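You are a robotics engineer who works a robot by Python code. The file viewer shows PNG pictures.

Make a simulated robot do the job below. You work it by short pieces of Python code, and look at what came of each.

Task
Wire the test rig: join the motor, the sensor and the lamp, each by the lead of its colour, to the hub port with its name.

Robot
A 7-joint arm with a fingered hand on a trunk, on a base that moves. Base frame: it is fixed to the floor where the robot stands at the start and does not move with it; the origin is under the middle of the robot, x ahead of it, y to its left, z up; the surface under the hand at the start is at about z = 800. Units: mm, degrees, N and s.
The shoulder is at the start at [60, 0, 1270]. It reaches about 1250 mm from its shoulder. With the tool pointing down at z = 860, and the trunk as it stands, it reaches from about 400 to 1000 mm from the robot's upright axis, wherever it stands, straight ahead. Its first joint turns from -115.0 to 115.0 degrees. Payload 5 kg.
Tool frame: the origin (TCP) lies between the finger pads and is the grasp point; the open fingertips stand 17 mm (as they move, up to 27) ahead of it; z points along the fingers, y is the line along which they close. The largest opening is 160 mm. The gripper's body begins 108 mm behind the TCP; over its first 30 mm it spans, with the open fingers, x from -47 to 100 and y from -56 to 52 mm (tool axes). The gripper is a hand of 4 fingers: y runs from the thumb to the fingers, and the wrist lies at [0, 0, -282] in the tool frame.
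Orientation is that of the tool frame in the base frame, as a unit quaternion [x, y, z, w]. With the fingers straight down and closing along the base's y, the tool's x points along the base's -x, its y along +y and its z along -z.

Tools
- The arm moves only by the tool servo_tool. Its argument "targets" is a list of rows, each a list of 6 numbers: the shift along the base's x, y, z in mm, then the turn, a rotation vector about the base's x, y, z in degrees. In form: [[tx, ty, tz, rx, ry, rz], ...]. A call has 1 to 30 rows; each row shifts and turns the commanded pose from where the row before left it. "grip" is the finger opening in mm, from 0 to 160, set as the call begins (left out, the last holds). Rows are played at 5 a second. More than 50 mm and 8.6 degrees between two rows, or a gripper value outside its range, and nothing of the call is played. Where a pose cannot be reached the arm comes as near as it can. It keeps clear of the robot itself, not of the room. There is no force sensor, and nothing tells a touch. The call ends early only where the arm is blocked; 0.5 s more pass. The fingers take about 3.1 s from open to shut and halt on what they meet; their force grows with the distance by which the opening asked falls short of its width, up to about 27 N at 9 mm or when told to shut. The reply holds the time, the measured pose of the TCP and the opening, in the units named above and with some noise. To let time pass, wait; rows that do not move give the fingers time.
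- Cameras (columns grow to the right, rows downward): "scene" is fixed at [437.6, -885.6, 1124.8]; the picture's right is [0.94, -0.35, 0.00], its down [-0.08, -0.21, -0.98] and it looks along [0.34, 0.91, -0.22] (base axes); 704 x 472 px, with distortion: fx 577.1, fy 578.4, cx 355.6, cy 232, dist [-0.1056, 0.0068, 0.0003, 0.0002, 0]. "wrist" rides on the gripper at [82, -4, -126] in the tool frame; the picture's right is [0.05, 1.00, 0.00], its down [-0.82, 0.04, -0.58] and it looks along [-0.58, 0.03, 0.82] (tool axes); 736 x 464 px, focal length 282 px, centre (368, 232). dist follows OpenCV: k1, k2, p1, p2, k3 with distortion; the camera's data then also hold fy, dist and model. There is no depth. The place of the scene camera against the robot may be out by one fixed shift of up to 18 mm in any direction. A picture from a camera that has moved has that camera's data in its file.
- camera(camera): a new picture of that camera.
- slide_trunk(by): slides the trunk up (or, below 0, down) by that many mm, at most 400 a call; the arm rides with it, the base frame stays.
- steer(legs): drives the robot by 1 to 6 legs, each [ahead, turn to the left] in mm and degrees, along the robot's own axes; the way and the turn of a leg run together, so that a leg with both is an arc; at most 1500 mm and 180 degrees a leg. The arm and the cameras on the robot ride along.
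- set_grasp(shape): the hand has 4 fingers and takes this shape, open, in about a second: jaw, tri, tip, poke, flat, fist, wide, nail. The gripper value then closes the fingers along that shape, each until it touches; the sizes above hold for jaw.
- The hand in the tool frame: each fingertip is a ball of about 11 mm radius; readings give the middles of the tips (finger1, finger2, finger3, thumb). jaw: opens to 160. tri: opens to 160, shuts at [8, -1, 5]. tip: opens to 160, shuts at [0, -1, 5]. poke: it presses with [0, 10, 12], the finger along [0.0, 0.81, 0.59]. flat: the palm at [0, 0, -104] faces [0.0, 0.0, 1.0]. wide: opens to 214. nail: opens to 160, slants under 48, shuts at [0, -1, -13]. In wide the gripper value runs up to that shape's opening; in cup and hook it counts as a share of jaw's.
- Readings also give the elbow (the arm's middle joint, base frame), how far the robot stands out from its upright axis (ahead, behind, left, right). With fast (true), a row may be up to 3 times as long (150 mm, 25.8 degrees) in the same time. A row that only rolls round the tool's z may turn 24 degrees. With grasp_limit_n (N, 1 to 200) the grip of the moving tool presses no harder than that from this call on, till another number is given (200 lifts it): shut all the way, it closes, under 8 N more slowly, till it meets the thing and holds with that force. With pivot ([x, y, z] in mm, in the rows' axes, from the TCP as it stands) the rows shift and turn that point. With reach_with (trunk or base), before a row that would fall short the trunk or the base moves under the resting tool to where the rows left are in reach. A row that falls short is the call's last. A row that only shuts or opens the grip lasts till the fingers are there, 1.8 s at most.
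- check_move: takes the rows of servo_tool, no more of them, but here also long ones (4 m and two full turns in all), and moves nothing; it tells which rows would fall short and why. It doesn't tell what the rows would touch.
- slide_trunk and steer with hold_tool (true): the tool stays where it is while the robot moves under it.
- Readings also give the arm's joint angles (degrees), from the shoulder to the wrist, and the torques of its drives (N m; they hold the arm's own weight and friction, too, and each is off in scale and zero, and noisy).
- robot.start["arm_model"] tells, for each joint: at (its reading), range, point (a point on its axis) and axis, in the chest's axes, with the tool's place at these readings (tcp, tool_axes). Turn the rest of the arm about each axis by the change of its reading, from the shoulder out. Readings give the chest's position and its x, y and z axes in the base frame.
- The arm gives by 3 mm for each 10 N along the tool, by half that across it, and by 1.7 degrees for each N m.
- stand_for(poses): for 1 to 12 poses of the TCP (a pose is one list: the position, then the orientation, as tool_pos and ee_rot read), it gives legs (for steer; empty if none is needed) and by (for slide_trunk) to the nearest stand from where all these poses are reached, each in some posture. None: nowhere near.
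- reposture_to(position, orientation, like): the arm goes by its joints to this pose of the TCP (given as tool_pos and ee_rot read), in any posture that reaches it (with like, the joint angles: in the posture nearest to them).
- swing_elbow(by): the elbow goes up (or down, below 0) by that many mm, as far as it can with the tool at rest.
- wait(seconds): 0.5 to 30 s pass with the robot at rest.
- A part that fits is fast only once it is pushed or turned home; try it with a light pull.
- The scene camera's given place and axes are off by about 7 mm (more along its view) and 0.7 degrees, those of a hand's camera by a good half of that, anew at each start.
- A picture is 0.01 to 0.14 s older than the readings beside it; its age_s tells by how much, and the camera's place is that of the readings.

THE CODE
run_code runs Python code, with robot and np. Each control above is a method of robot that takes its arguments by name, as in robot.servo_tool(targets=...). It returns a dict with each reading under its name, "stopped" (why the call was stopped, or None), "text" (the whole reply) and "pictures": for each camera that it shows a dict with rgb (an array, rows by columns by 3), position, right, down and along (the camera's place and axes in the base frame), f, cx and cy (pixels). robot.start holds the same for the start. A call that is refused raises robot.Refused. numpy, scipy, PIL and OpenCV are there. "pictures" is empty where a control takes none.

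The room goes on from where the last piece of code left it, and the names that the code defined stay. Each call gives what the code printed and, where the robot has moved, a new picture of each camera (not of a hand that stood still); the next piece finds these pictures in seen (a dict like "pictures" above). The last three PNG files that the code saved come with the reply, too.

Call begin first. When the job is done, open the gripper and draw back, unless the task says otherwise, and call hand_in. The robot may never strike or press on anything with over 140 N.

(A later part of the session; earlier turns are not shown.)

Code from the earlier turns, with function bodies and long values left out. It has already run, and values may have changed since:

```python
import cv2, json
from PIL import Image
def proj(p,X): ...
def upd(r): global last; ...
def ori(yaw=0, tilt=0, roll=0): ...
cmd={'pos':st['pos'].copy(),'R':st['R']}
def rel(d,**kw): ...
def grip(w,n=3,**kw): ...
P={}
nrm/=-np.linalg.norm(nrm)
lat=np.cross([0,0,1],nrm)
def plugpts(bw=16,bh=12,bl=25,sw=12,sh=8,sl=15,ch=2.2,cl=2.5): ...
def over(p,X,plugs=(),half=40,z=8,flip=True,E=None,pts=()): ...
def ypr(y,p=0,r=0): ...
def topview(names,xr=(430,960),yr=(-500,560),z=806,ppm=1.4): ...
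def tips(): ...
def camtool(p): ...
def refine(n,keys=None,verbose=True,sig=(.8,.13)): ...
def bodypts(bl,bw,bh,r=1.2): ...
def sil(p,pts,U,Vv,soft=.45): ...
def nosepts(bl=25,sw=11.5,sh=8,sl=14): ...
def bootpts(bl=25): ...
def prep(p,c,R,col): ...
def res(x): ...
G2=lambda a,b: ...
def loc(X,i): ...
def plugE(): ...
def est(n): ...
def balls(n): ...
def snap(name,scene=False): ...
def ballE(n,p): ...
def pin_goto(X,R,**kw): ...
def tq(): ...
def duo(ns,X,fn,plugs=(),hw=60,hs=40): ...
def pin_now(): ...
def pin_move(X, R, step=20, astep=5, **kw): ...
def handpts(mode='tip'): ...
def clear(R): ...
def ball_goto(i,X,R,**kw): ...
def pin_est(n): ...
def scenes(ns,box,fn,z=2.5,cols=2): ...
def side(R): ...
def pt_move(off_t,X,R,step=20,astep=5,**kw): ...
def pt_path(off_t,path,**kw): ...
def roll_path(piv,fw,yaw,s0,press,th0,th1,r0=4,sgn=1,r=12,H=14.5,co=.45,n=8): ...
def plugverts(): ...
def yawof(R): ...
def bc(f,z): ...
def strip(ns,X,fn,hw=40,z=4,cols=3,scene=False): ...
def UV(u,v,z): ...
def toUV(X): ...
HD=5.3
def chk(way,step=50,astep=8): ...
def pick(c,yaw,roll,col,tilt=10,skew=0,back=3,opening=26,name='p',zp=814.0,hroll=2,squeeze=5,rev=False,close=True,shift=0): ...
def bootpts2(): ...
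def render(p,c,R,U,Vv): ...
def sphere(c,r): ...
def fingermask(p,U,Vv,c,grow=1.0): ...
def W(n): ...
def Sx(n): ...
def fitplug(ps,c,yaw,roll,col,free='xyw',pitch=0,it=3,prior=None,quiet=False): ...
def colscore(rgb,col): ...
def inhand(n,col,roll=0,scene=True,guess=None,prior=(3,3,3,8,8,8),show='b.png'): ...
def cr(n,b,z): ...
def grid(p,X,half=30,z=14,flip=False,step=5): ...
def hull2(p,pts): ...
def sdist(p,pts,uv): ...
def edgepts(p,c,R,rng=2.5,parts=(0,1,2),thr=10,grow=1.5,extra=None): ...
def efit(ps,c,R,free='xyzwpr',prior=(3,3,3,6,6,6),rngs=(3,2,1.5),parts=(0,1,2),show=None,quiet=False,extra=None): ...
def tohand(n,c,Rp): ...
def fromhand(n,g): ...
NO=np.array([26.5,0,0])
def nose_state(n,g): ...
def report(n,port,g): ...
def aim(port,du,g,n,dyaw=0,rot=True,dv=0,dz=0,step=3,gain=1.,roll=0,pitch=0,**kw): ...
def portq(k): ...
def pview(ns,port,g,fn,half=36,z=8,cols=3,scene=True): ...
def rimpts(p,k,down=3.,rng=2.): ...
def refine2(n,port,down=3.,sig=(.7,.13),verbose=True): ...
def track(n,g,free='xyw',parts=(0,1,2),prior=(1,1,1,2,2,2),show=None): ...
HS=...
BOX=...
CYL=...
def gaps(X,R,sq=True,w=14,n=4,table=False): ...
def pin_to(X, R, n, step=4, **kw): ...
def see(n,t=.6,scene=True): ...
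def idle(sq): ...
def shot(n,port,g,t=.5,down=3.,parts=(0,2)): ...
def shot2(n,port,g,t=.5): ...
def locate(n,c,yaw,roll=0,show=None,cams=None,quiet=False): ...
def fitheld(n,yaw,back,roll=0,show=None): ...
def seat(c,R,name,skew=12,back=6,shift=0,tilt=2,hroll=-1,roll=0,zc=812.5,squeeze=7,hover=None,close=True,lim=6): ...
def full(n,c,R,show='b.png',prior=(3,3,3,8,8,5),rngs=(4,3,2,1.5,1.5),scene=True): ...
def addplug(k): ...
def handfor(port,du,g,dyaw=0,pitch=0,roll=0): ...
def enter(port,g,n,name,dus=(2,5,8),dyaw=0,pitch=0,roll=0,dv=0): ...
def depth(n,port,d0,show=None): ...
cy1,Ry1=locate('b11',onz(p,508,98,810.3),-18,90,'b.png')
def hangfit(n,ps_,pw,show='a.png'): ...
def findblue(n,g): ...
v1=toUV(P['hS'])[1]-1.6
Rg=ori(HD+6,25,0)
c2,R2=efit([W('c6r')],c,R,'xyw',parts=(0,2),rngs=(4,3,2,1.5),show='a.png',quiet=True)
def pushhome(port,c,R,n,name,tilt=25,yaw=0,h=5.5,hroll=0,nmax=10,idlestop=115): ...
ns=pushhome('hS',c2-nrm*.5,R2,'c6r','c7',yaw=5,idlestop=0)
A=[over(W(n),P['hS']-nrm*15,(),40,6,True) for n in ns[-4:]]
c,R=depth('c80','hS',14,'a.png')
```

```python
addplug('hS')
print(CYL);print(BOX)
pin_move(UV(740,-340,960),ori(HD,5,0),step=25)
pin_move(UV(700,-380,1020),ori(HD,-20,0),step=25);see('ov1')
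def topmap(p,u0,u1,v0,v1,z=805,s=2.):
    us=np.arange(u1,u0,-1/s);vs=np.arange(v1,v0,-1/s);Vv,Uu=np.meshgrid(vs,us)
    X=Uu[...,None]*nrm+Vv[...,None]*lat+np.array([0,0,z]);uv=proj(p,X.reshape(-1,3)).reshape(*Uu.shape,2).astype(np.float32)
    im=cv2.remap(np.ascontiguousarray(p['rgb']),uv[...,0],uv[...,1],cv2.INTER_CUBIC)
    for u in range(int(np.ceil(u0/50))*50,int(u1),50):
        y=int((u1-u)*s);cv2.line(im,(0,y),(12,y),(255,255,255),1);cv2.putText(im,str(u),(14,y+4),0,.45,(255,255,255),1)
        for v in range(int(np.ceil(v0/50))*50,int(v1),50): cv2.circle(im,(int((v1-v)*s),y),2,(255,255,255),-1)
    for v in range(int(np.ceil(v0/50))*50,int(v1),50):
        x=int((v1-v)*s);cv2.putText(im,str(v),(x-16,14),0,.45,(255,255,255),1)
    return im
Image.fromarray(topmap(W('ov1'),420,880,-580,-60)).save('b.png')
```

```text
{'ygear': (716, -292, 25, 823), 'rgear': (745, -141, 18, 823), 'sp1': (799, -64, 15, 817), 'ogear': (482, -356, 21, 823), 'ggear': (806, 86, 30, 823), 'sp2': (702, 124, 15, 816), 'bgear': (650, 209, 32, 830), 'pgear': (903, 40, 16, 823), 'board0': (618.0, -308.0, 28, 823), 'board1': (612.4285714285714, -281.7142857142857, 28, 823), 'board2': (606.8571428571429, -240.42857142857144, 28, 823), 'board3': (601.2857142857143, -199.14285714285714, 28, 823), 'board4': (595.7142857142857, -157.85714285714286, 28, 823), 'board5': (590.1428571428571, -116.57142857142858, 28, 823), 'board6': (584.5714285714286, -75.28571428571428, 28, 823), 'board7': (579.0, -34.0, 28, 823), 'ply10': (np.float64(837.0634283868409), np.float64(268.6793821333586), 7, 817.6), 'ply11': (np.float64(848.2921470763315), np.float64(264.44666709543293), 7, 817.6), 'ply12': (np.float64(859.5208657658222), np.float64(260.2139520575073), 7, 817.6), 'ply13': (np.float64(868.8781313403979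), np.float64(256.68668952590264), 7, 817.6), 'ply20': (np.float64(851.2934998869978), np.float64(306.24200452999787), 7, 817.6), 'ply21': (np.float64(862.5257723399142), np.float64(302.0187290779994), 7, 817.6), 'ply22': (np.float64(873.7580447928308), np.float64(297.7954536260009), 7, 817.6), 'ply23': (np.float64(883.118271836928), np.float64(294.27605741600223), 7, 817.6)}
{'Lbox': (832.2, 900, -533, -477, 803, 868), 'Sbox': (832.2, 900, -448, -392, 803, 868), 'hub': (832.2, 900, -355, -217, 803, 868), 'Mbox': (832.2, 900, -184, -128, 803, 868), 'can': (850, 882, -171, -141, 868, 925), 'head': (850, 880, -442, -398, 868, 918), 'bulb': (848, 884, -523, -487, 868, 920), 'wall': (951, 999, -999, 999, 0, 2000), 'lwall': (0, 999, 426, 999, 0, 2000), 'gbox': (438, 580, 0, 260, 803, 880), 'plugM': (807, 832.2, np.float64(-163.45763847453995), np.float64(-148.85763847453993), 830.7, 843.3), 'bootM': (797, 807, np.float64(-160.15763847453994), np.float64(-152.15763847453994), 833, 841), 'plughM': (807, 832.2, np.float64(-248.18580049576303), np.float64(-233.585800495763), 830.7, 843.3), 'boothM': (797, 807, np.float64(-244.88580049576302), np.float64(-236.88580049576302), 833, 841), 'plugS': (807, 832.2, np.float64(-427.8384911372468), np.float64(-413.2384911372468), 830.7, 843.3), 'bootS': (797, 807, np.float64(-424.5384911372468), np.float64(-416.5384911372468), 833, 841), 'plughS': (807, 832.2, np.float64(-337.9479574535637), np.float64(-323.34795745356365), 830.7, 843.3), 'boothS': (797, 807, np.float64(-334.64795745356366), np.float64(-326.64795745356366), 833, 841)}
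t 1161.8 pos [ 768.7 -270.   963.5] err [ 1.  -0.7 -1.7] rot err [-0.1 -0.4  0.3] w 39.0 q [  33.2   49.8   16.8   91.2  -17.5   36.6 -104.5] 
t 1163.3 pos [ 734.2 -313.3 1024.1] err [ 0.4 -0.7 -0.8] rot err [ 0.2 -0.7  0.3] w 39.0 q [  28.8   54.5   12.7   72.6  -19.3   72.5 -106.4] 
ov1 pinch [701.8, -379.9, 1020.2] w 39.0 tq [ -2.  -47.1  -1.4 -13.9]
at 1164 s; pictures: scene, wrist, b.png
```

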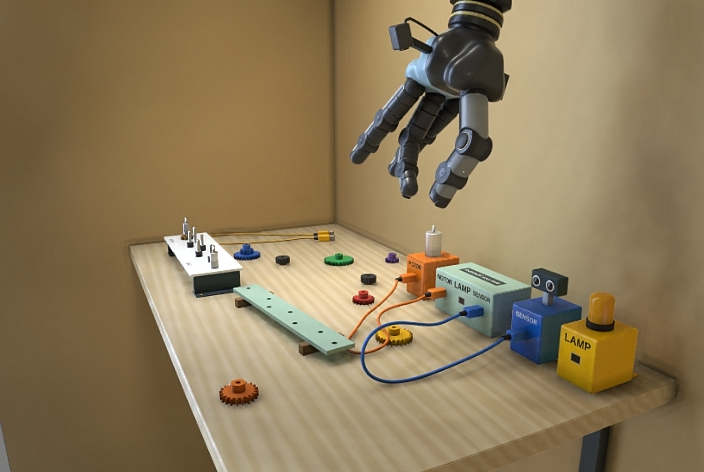

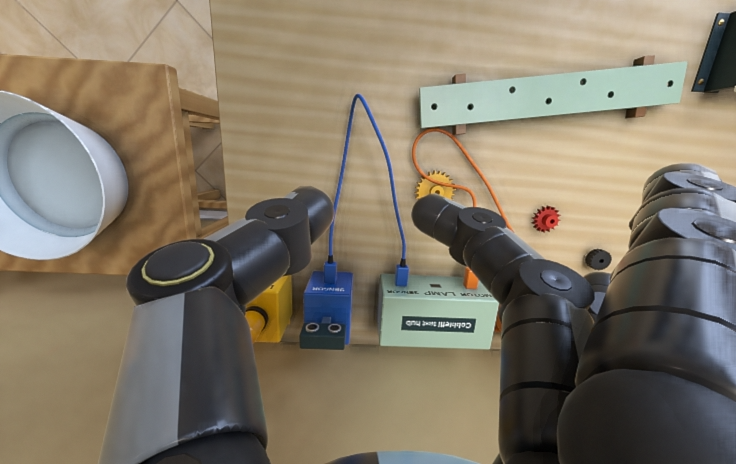

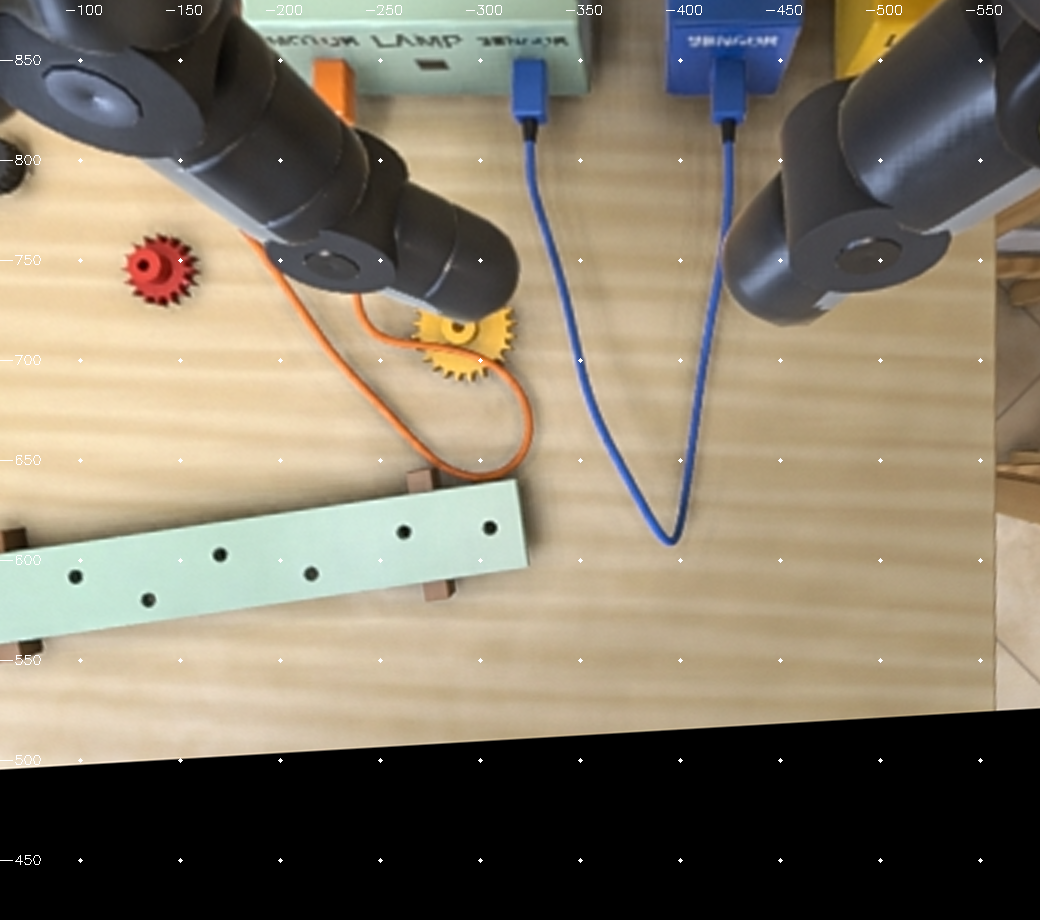

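```python
COL='y'
print(last.get('chest'), {k:v for k,v in last.items() if k not in('pictures','text')})
pin_move(UV(720,-50,1040),ori(HD,-10,0),step=35)
pin_move(UV(760,255,1000),ori(HD-15,-15,0),step=35);see('y0')
Image.fromarray(topmap(W('y0'),480,980,20,460)).save('a.png')
```

```text
None {'stopped': None, 'clock': 1163.9, 'tool_pos': [735.8, -313.4, 1023.6], 'ee_rot': [-0.047, 0.984, -0.009, -0.169], 'width': 39.0, 'shape': 'tip', 'fingertips': [[30.2, 124.9, -14.7], [-0.5, 31.0, 7.2], [-29.8, 124.8, -14.6], [0.3, -32.6, 4.1]], 'joint angles': [28.6, 54.6, 12.6, 72.4, -19.4, 72.8, -106.4], 'joint torques': [-1.96, -47.15, -1.41, -13.91, -0.34, 1.01, -0.12], 'elbow': [444.6, -198.6, 1523.7], 'trunk travel left (down, up)': [-625.0, 365.0], 'robot x, y, heading': [-0.1, -1.2, -0.3], 'stands out': [888.0, 310.0, 350.0, 396.0], 'chest position': [1.1, -0.1, 1269.2], 'chest axes': [[1.0, 0.0, -0.0002], [0.0, 1.0, 0.0001], [0.0002, -0.0001, 1.0]]}
t 1166.4 pos [ 725.1   16.9 1041. ] err [ 2.8 -0.9 -4.1] rot err [ 0.  -0.5  0.2] w 39.0 q [ 11.   42.1  18.1  95.  -15.1  55.1 -82. ] 
t 1168.8 pos [ 736.6  323.1 1003.9] err [ 1.9 -1.8 -1.1] rot err [-0.3 -0.3  0.2] w 38.7 q [-12.   54.6  18.4  76.   -7.8  63.5 -51.7] 
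y0 pinch [762.4, 253.4, 999.7] w 38.7 tq [ -1.6 -48.    2.4 -13.1]
at 1169 s; pictures: scene, wrist, a.png
```

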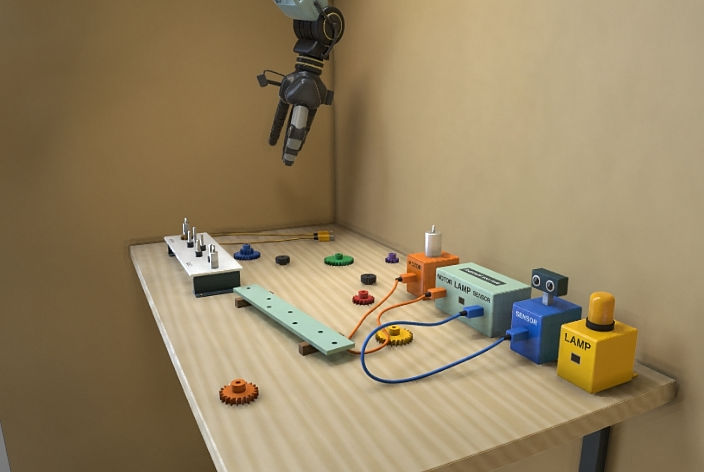

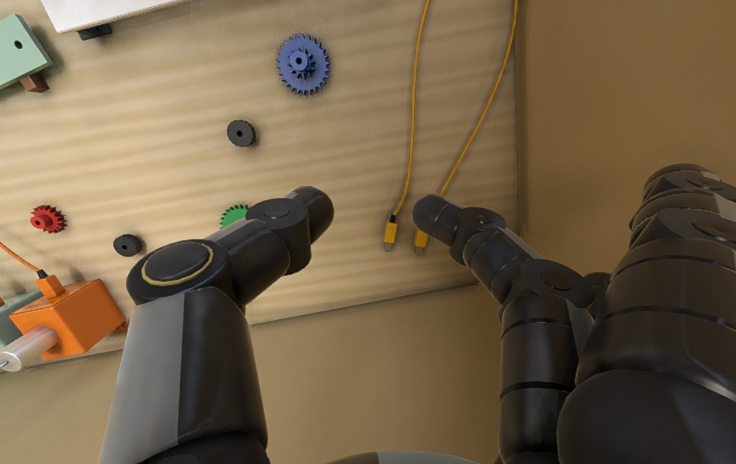

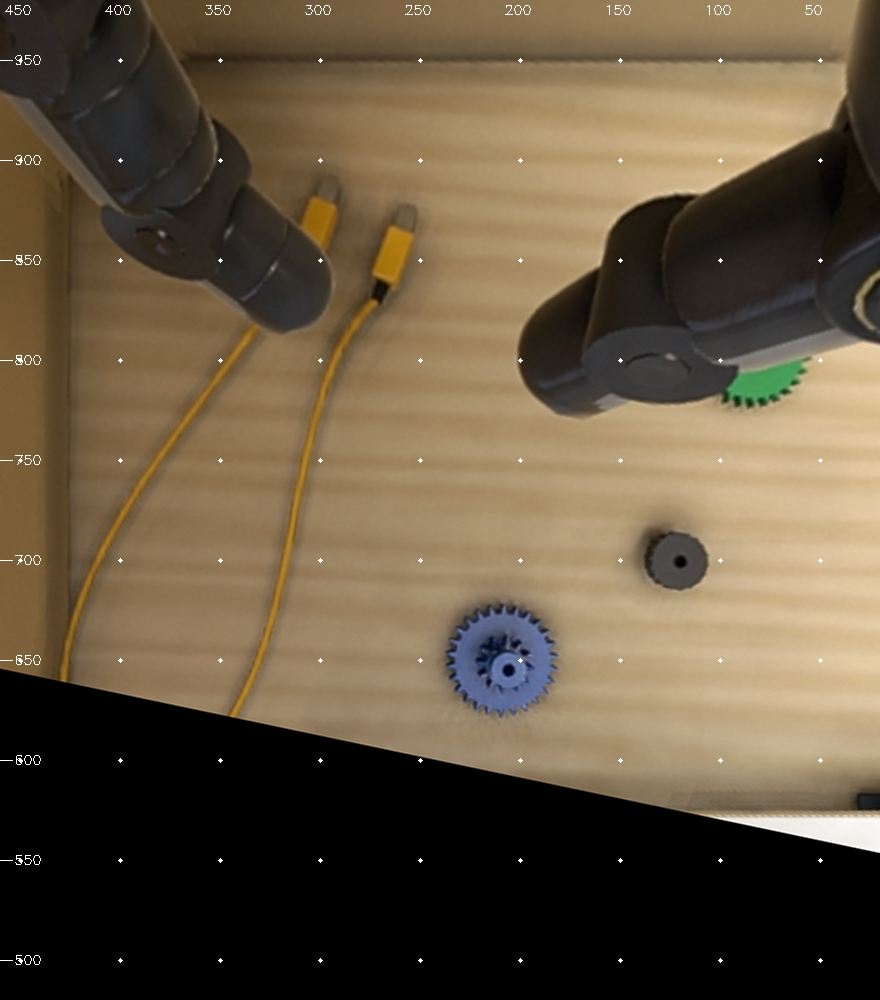

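```python
for z in (1400,1480,1560):
  for tl in (0,20):
    print(z,tl);chk([(UV(800,270,z),ori(HD-25,tl,0))])
for k in [k for k in CYL if k.startswith('ply1')]: del CYL[k]
for sk in (0,-4,-9):
    Rg=ori(yawof(Ry1)+sk,3,3.5);X=cy1-side(Ry1)[0]*2;X[2]=815.5
    print(sk,gaps(X,Rg,True,22,n=4),gaps(X,Rg,False,22,n=3))
print(HS);print(idle(True))
```

```text
1400 0
every row is in reach
fingertips at the last pose, as now bent (base frame): [[788.0, 470.0, 1417.0], [785.0, 371.0, 1395.0], [844.0, 449.0, 1417.0], [763.0, 311.0, 1398.0]]
1400 20
every row is in reach
fingertips at the last pose, as now bent (base frame): [[783.0, 472.0, 1405.0], [785.0, 371.0, 1395.0], [836.0, 452.0, 1426.0], [763.0, 311.0, 1398.0]]
1480 0
every row is in reach
fingertips at the last pose, as now bent (base frame): [[788.0, 470.0, 1497.0], [785.0, 371.0, 1475.0], [844.0, 449.0, 1497.0], [763.0, 311.0, 1478.0]]
1480 20
every row is in reach
fingertips at the last pose, as now bent (base frame): [[783.0, 472.0, 1485.0], [785.0, 371.0, 1475.0], [836.0, 452.0, 1506.0], [763.0, 311.0, 1478.0]]
1560 0
would fall short: row 1 (row 1: joint 6 at its end (1 is at the shoulder); short by 24.0 mm and 1.0 degrees; the last pose is in reach with the trunk moved by 50.0 mm; with reach_with the robot looks for a place from which the rows are in reach)
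fingertips at the last pose, as now bent (base frame): [[788.0, 470.0, 1577.0], [785.0, 371.0, 1555.0], [844.0, 449.0, 1577.0], [763.0, 311.0, 1558.0]]
1560 20
every row is in reach
fingertips at the last pose, as now bent (base frame): [[783.0, 472.0, 1565.0], [785.0, 371.0, 1555.0], [836.0, 452.0, 1586.0], [763.0, 311.0, 1558.0]]
0 [(1.1, 'f', 'ply21'), (3.5, 'f', 'ply20'), (4.6, 'fD', 'ply21'), (4.7, 'fD', 'ply20')] [(1.1, 'f', 'ply21'), (3.5, 'f', 'ply20'), (4.6, 'fD', 'ply21')]
-4 [(1.0, 'f', 'ply21'), (4.3, 'f', 'ply20'), (4.6, 'fD', 'ply21'), (4.9, 'f', 'ply22')] [(1.0, 'f', 'ply21'), (4.3, 'f', 'ply20'), (4.6, 'fD', 'ply21')]
-9 [(1.3, 'f', 'ply21'), (4.1, 'f', 'ply22'), (4.6, 'fD', 'ply21'), (4.7, 'fD', 'ply22')] [(1.3, 'f', 'ply21'), (4.1, 'f', 'ply22'), (4.6, 'fD', 'ply21')]
[('th', [0, -19.5, 3.7], 12.5), ('thD', [0, -36, -20], 16), ('thM', [0, -47, -38], 15), ('thP', [0, -58, -58], 19), ('f', [0, 17.3, 5], 10), ('fD', [0, 37, -13], 14), ('fM', [0, 50, -33], 12), ('fP', [0, 58, -52], 15)]
[('iF', [-30, 96, 3], 10), ('iFd', [-30, 93, -23], 13.5), ('iFp', [-30, 83, -62], 15), ('iR', [30, 96, 3], 10), ('iRd', [30, 93, -23], 13.5), ('iRp', [30, 83, -62], 15), ('iF', [-30, 124, -14], 10), ('iFd', [-30, 114, -38], 13.5), ('iFp', [-30, 94, -73], 15), ('iR', [30, 124, -14], 10), ('iRd', [30, 114, -38], 13.5), ('iRp', [30, 94, -73], 15), ('iFm', [-30, 110, -3], 10), ('iRm', [30, 110, -3], 10)]
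at 1169 s; pictures: scene, wrist
```

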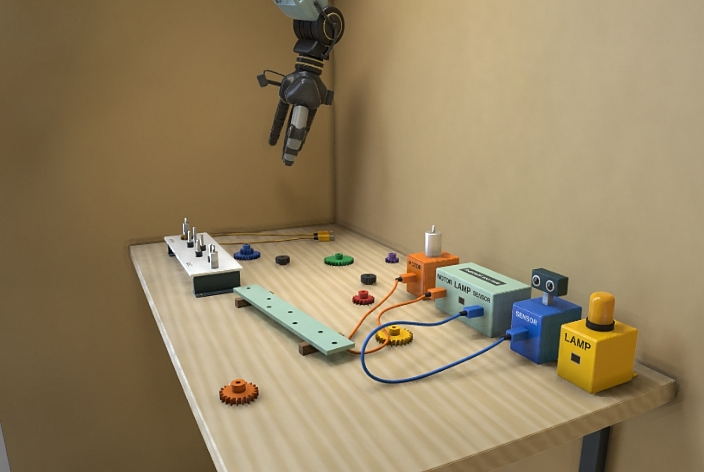

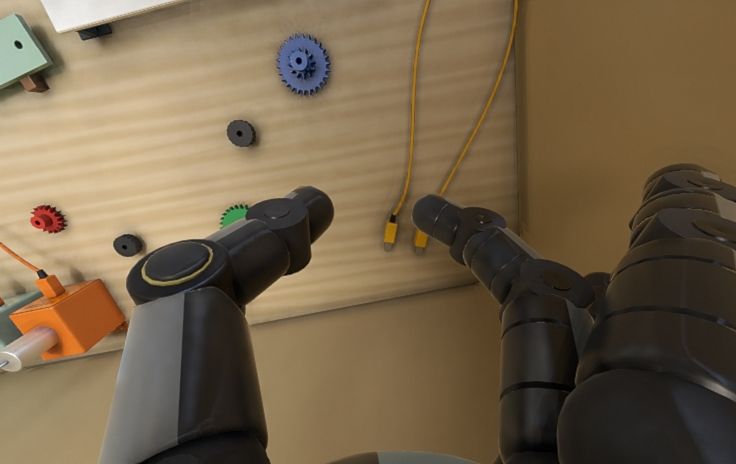

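```python
Rg=ori(yawof(Ry1)-2,3,3.5);X=cy1-side(Ry1)[0]*2;X[2]=815.5
print([g for g in gaps(X,Rg,True,21,n=60) if 'wall' in g[2]][:4])
grip(21,3)
pin_move(np.r_[X[:2],900],Rg,step=25);see('y1a')
pin_to(np.r_[X[:2],845],Rg,'y1a',step=10);see('y1')
cA,RA=locate('y1',cy1,yawof(Ry1),90,show='a.png')
```

```text
[(20.3, 'iF', 'wall'), (22.4, 'iFd', 'wall'), (24.8, 'iR', 'lwall'), (24.9, 'iFm', 'wall')]
t 1171.1 pos [ 737.   323.9 1002.9] err [ 2.3 -1.  -2.1] rot err [-0.1 -0.5  0.2] w 20.7 q [-11.8  54.6  18.5  76.2  -7.8  63.3 -51.8] 
t 1172.9 pos [821.5 341.4 901.7] err [ 3.2 -1.5 -3.5] rot err [-0.2 -0.3 -0.1] w 20.7 q [-18.   60.8  10.2  74.8 -12.9  40.7 -40.4] 
y1a pinch [850.3, 262.7, 898.9] w 20.7 tq [ -2.6 -50.1  -0.5 -13. ]
t 1175.1 pos [818.3 342.6 848.7] err [ 4.1 -2.4 -2.6] rot err [-0.2 -0.3 -0.1] w 20.7 q [-18.7  64.9   9.5  73.9 -13.5  37.3 -39.7] 
y1 pinch [844.8, 265.9, 842.9] w 20.7 tq [ -1.7 -50.6  -0.1 -12.6]
efit uv [847.31, 264.69, 810.3] ypr [-15.7, 0.0, 90.0] n [200] med 0.14
at 1176 s; pictures: scene, wrist, a.png
```

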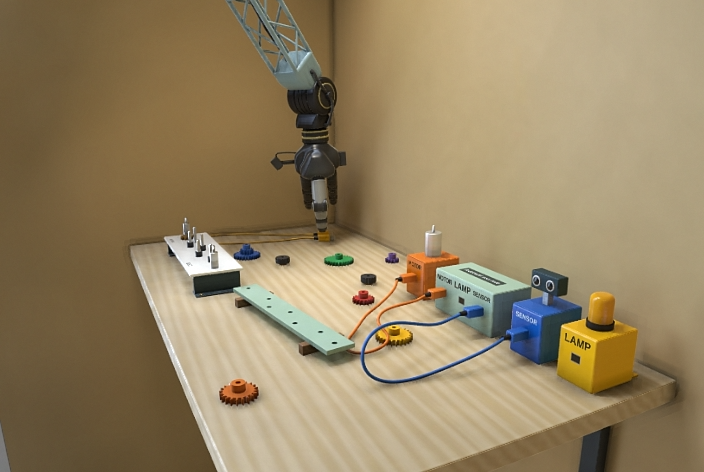

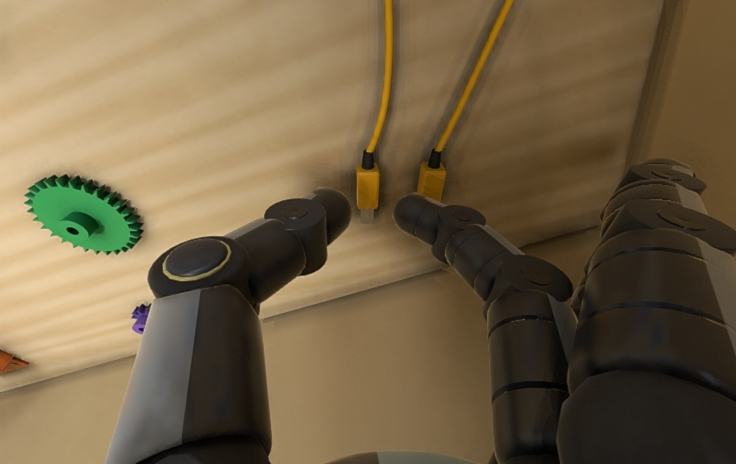

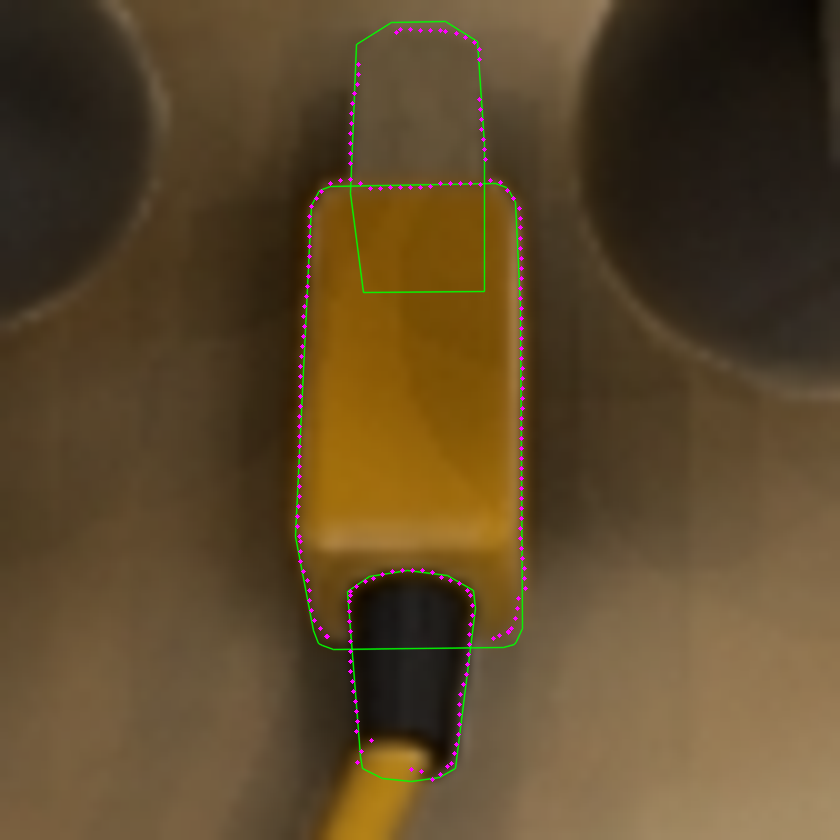

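```python
Rg=ori(yawof(RA)-2,3,3.5);X=cA-side(RA)[0]*2;X[2]=823
pin_to(X,Rg,'y1',step=5);see('y2')
for ns in (['y2'],['y1','y2'],['y1a','y1','y2']):
    c,R=efit([W(n) for n in ns],cA,RA,'xyzw',prior=(5,5,5,10,10,10),rngs=(3,2,1.5))
cA,RA=locate('y2',cA,yawof(RA),90,show='a.png')
print('pinch in plug',np.round(RA.inv().apply(pin_est('y2')-cA),1),balls('y2')[[1,3]])
```

```text
t 1176.9 pos [818.1 341.5 827.1] err [ 3.2 -3.  -4.4] rot err [-0.2 -0.3  0.2] w 20.7 q [-18.8  66.8   9.3  73.  -13.7  36.5 -39.7] 
y2 pinch [846.3, 265.6, 823.6] w 20.7 tq [ -2.8 -51.   -0.1 -11.8]
efit uv [848.48, 265.26, 810.28] ypr [-15.7, 0.0, 90.0] n [214] med 0.13
efit uv [847.26, 265.4, 811.51] ypr [-15.4, 0.0, 90.0] n [192, 211] med 0.45
efit uv [851.22, 263.98, 806.05] ypr [-15.8, 0.0, 90.0] n [163, 188, 196] med 0.42
efit uv [848.46, 265.27, 810.3] ypr [-15.7, 0.0, 90.0] n [214] med 0.13
pinch in plug [-2.1 13.3  0.5] [[825.2 364.  823. ]
 [811.8 321.4 822.6]]
at 1178 s; pictures: scene, wrist, a.png
```

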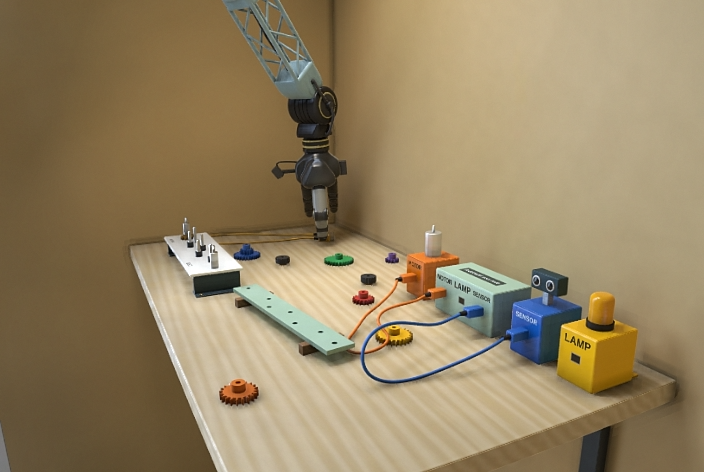

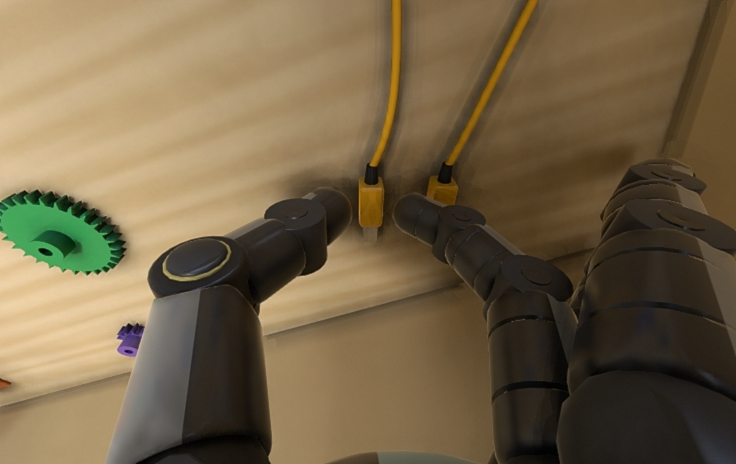

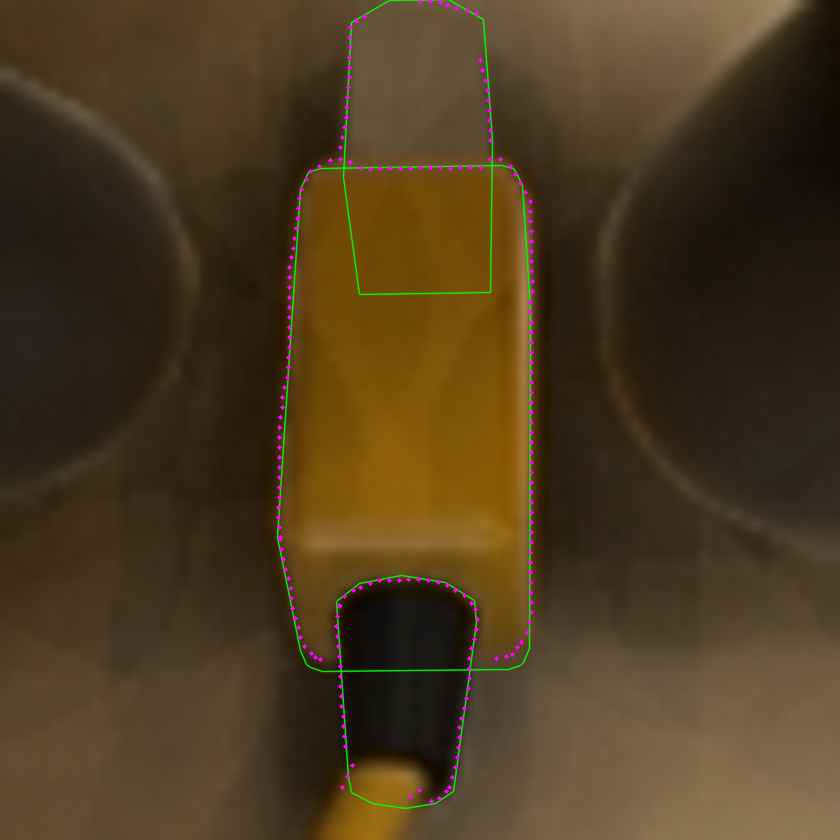

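```python
X=cA-side(RA)[0]*2;X[2]=815.3
pin_to(X,Rg,'y2',step=3);see('y3')
cA,RA=locate('y3',cA,yawof(RA),90)
print('pinch in plug',np.round(RA.inv().apply(pin_est('y3')-cA),1),balls('y3')[[1,3],2])
see('y3b');print(balls('y3b')[[1,3],2])
cB,RB=locate('y3b',cA,yawof(RA),90)
print('pinch in plug',np.round(RB.inv().apply(pin_est('y3b')-cB),1))
```

```text
t 1178.4 pos [817.2 342.1 820.5] err [ 2.1 -2.8 -2.7] rot err [-0.2 -0.4  0.4] w 20.7 q [-18.9  67.4   9.3  72.6 -13.7  36.1 -39.6] 
y3 pinch [846.4, 264.7, 816.3] w 20.7 tq [ -3.4 -47.8   0.5 -10.7]
efit uv [848.58, 263.64, 810.3] ypr [-15.7, 0.0, 90.0] n [218] med 0.21
pinch in plug [-2.4  6.  -0.3] [815.6 815.3]
y3b pinch [846.2, 264.6, 816.7] w 19.1 tq [ -2.9 -47.6   0.8 -11.6]
[816.  815.7]
efit uv [848.47, 263.63, 810.3] ypr [-15.8, 0.0, 90.0] n [221] med 0.21
pinch in plug [-2.5  6.4 -0.1]
at 1180 s; pictures: scene, wrist
```

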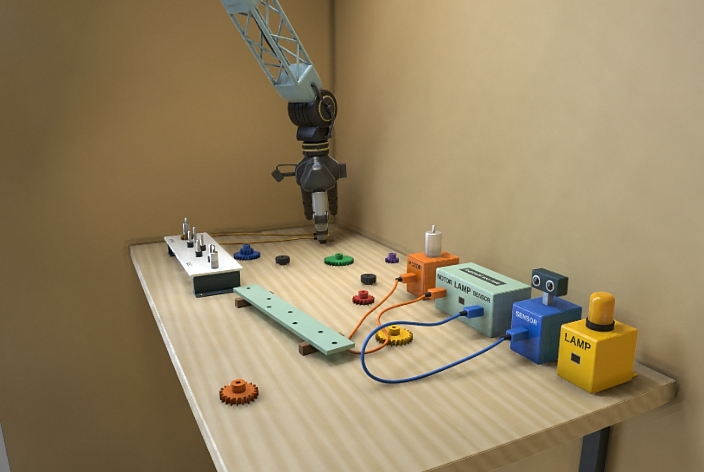

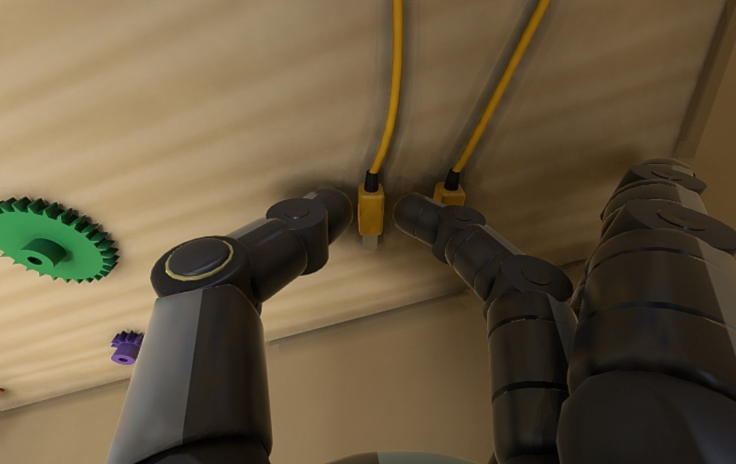

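```python
grip(5,5,grasp_limit_n=12);see('y4',1.2);print(last['fingertips'])
GA=fitheld('y4',yawof(RA),2.4,90,show='a.png')
```

```text
t 1181.5 pos [815.8 344.  820.7] err [ 0.7 -0.9 -2.5] rot err [-0.3 -0.2  0.4] w 9.0 q [-18.9  67.4   9.2  72.6 -13.7  36.1 -39.6] 
y4 pinch [846.0, 264.5, 815.9] w 9.0 tq [ -2.9 -50.8  -0.8 -12.6]
[[29.8, 94.5, 4.3], [-0.8, 14.2, 5.9], [-29.9, 106.2, -0.3], [0.5, -16.4, 3.9]]
efit uv [848.83, 263.74, 810.3] ypr [-16.3, 0.0, 90.0] n [147] med 0.13
pinch in plug [-2.9  5.6  0.3] skew -1.3 balls z [816.2 816.3]
at 1183 s; pictures: scene, wrist, a.png
```

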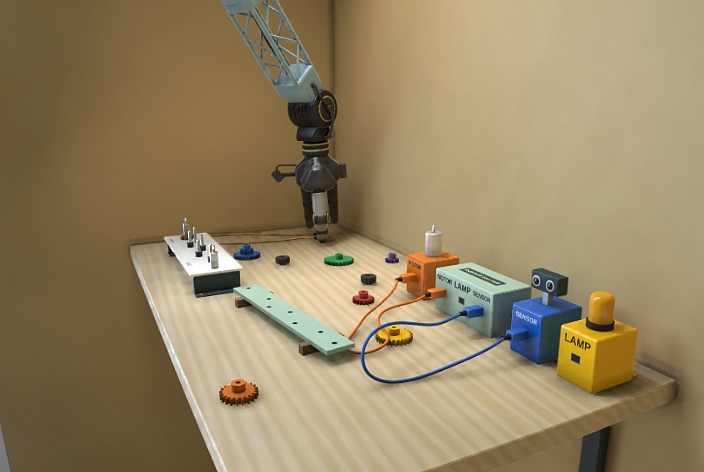

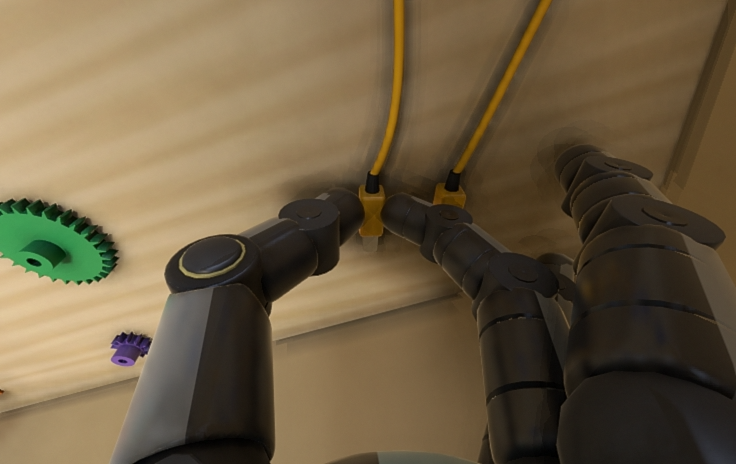

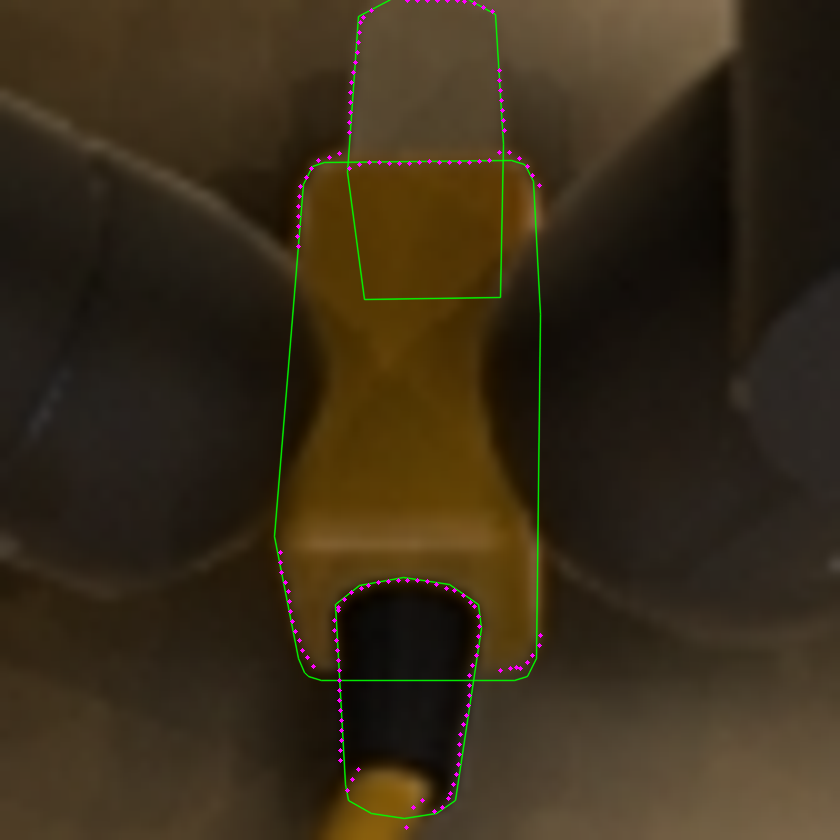

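```python
def held(n,g):
    g2=track(n,g,'xyw',(0,1,2));d=g[1].inv().apply(g2[0]-g[0]);a=(g[1].inv()*g2[1]).as_rotvec()*57.3
    print(n,'slip',np.round(d,1),'rot',np.round(a,1),'w',last['width']);return g2
rel(np.array([0,0,15.]),step=4,quiet=True);see('y5');held('y5',GA)
rel(np.array([0,0,45.])-side(RA)[0]*15,step=8,quiet=True);see('y6');held('y6',GA)
Image.fromarray(np.hstack([over(W(n),fromhand(n,GA)[0],[fromhand(n,GA)],40,8,True) for n in('y5','y6')])).save('b.png')
```

```text
y5 pinch [847.2, 263.8, 829.8] w 9.0 tq [ -2.6 -50.8  -0.3 -12.4]
y5 slip [-0. -0. -0.] rot [-0.   0.1 -0. ] w 9.0
y6 pinch [833.6, 271.2, 875.2] w 9.0 tq [ -1.7 -49.   -0.4 -13.7]
y6 slip [ 0. -0. -0.] rot [ 0.   0.1 -0. ] w 9.0
at 1187 s; pictures: scene, wrist, b.png
```

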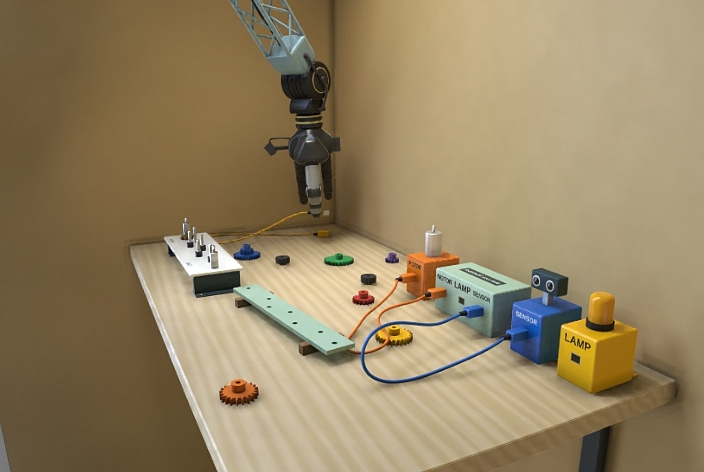

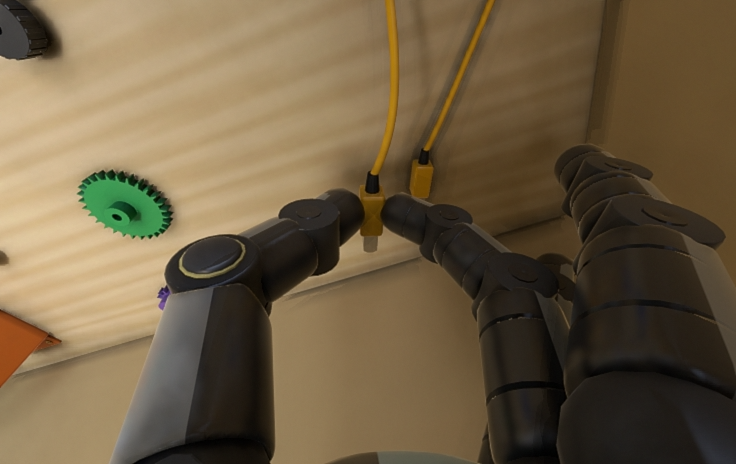

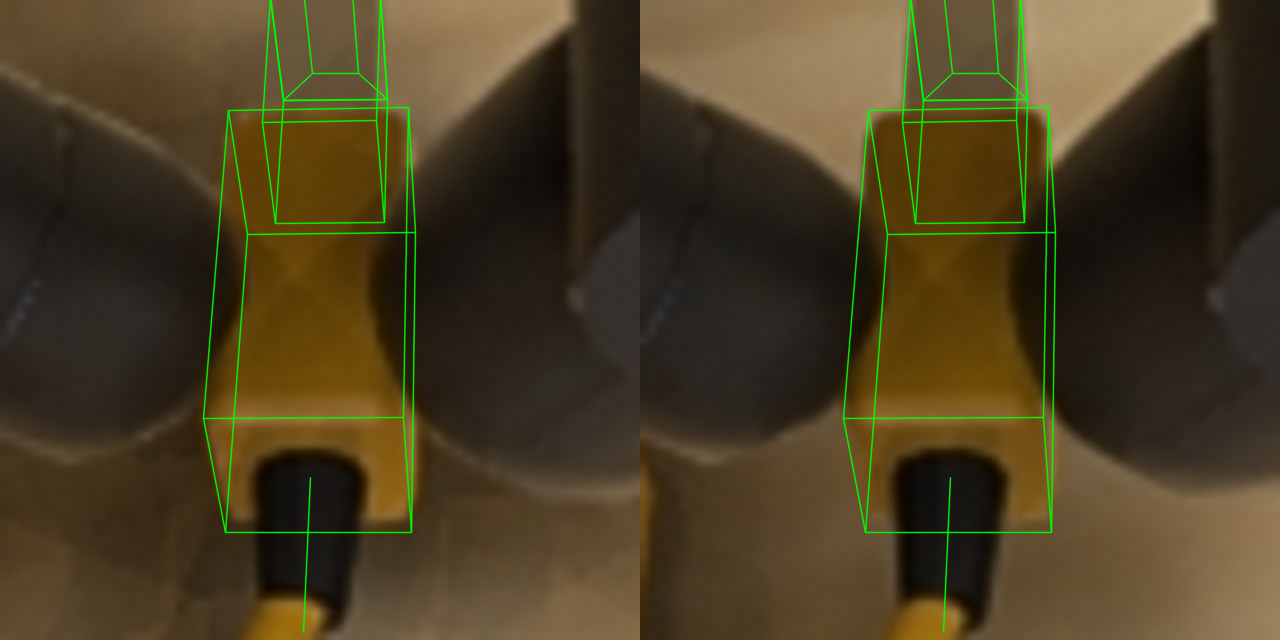

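```python
Rg=cmd['R']
pin_move(UV(820,278,1080),Rg,step=14);see('y7');held('y7',GA)
pin_move(UV(810,278,1280),Rg,step=14);see('y8');held('y8',GA)
Image.fromarray(np.hstack([cv2.resize(Sx(n)['rgb'][0:290,170:400],None,fx=3,fy=3,interpolation=cv2.INTER_CUBIC) for n in('y7','y8')])).save('a.png')
```

```text
t 1190.2 pos [ 792.8  351.3 1083.1] err [ 2.  -2.  -2.1] rot err [-0.1 -0.5  0.2] w 9.0 q [-17.9  45.8  12.5  79.5 -11.3  50.9 -39.5] 
y7 pinch [821.7, 277.7, 1078.4] w 9.0 tq [ -2.4 -45.4   0.8 -15.5]
y7 slip [ 0.1 -0.  -0. ] rot [ 0.   0.2 -0. ] w 9.0
t 1194.9 pos [ 782.8  351.9 1281.2] err [ 2.  -0.4 -4. ] rot err [-0.1 -0.4  0.4] w 9.0 q [-17.3  36.1  14.4  70.9  -9.1  69.2 -41. ] 
y8 pinch [811.2, 275.2, 1277.8] w 9.0 tq [ -1.6 -40.6  -0.6 -18.3]
y8 slip [ 0.3  0.  -0. ] rot [-0.   0.2 -0. ] w 9.0
at 1196 s; pictures: scene, wrist, a.png
```

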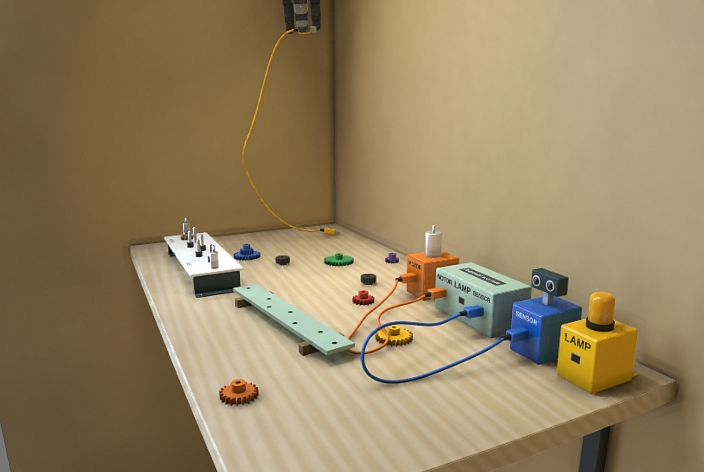

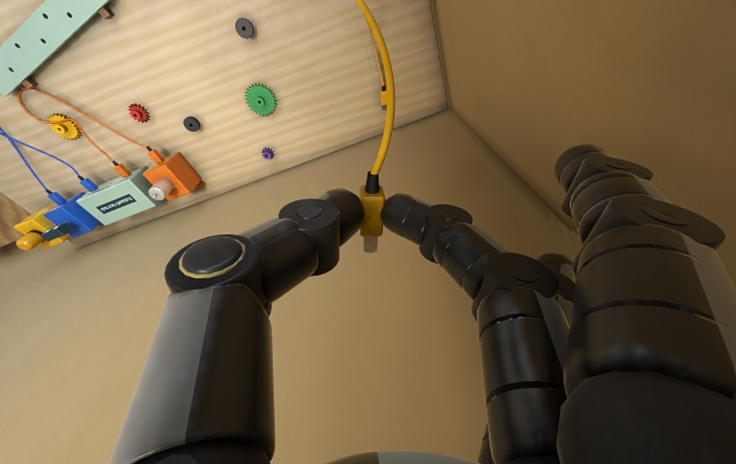

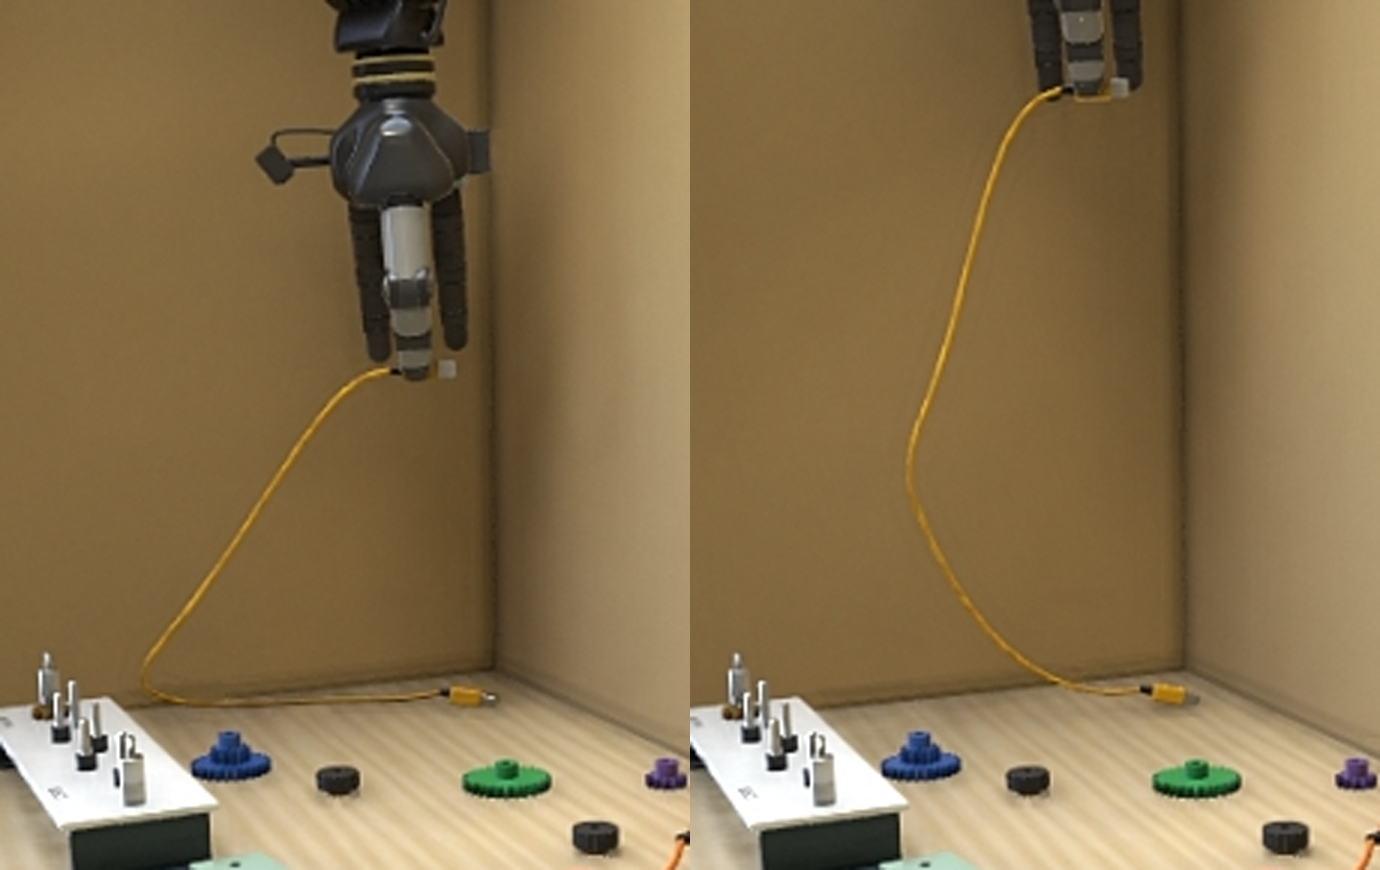

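```python
def zoom(p,x,y,h,z): 
    a=p['rgb'][int(y-h):int(y+h),int(x-h):int(x+h)];return cv2.resize(a,None,fx=z,fy=z,interpolation=cv2.INTER_CUBIC)
Image.fromarray(np.hstack([zoom(Sx('y1a'),325,234,18,14),zoom(Sx('y7'),326,232,18,14),zoom(Sx('y8'),328,231,18,14),zoom(W('y8'),385,98,18,14)])).save('b.png')
```

```text
at 1196 s; pictures: none, as the robot has not moved
```

View /tmp/b.png

```text
The path /tmp/b.png does not exist. Please provide a valid path.
```

```python
import os;print(os.getcwd())
Image.fromarray(np.hstack([zoom(Sx('y1a'),325,234,18,14),zoom(Sx('y7'),326,232,18,14),zoom(Sx('y8'),328,231,18,14),zoom(W('y8'),385,98,18,14)])).save('z1.png')
```

```text
/workdir/runs/start0
at 1196 s; pictures: none, as the robot has not moved
```

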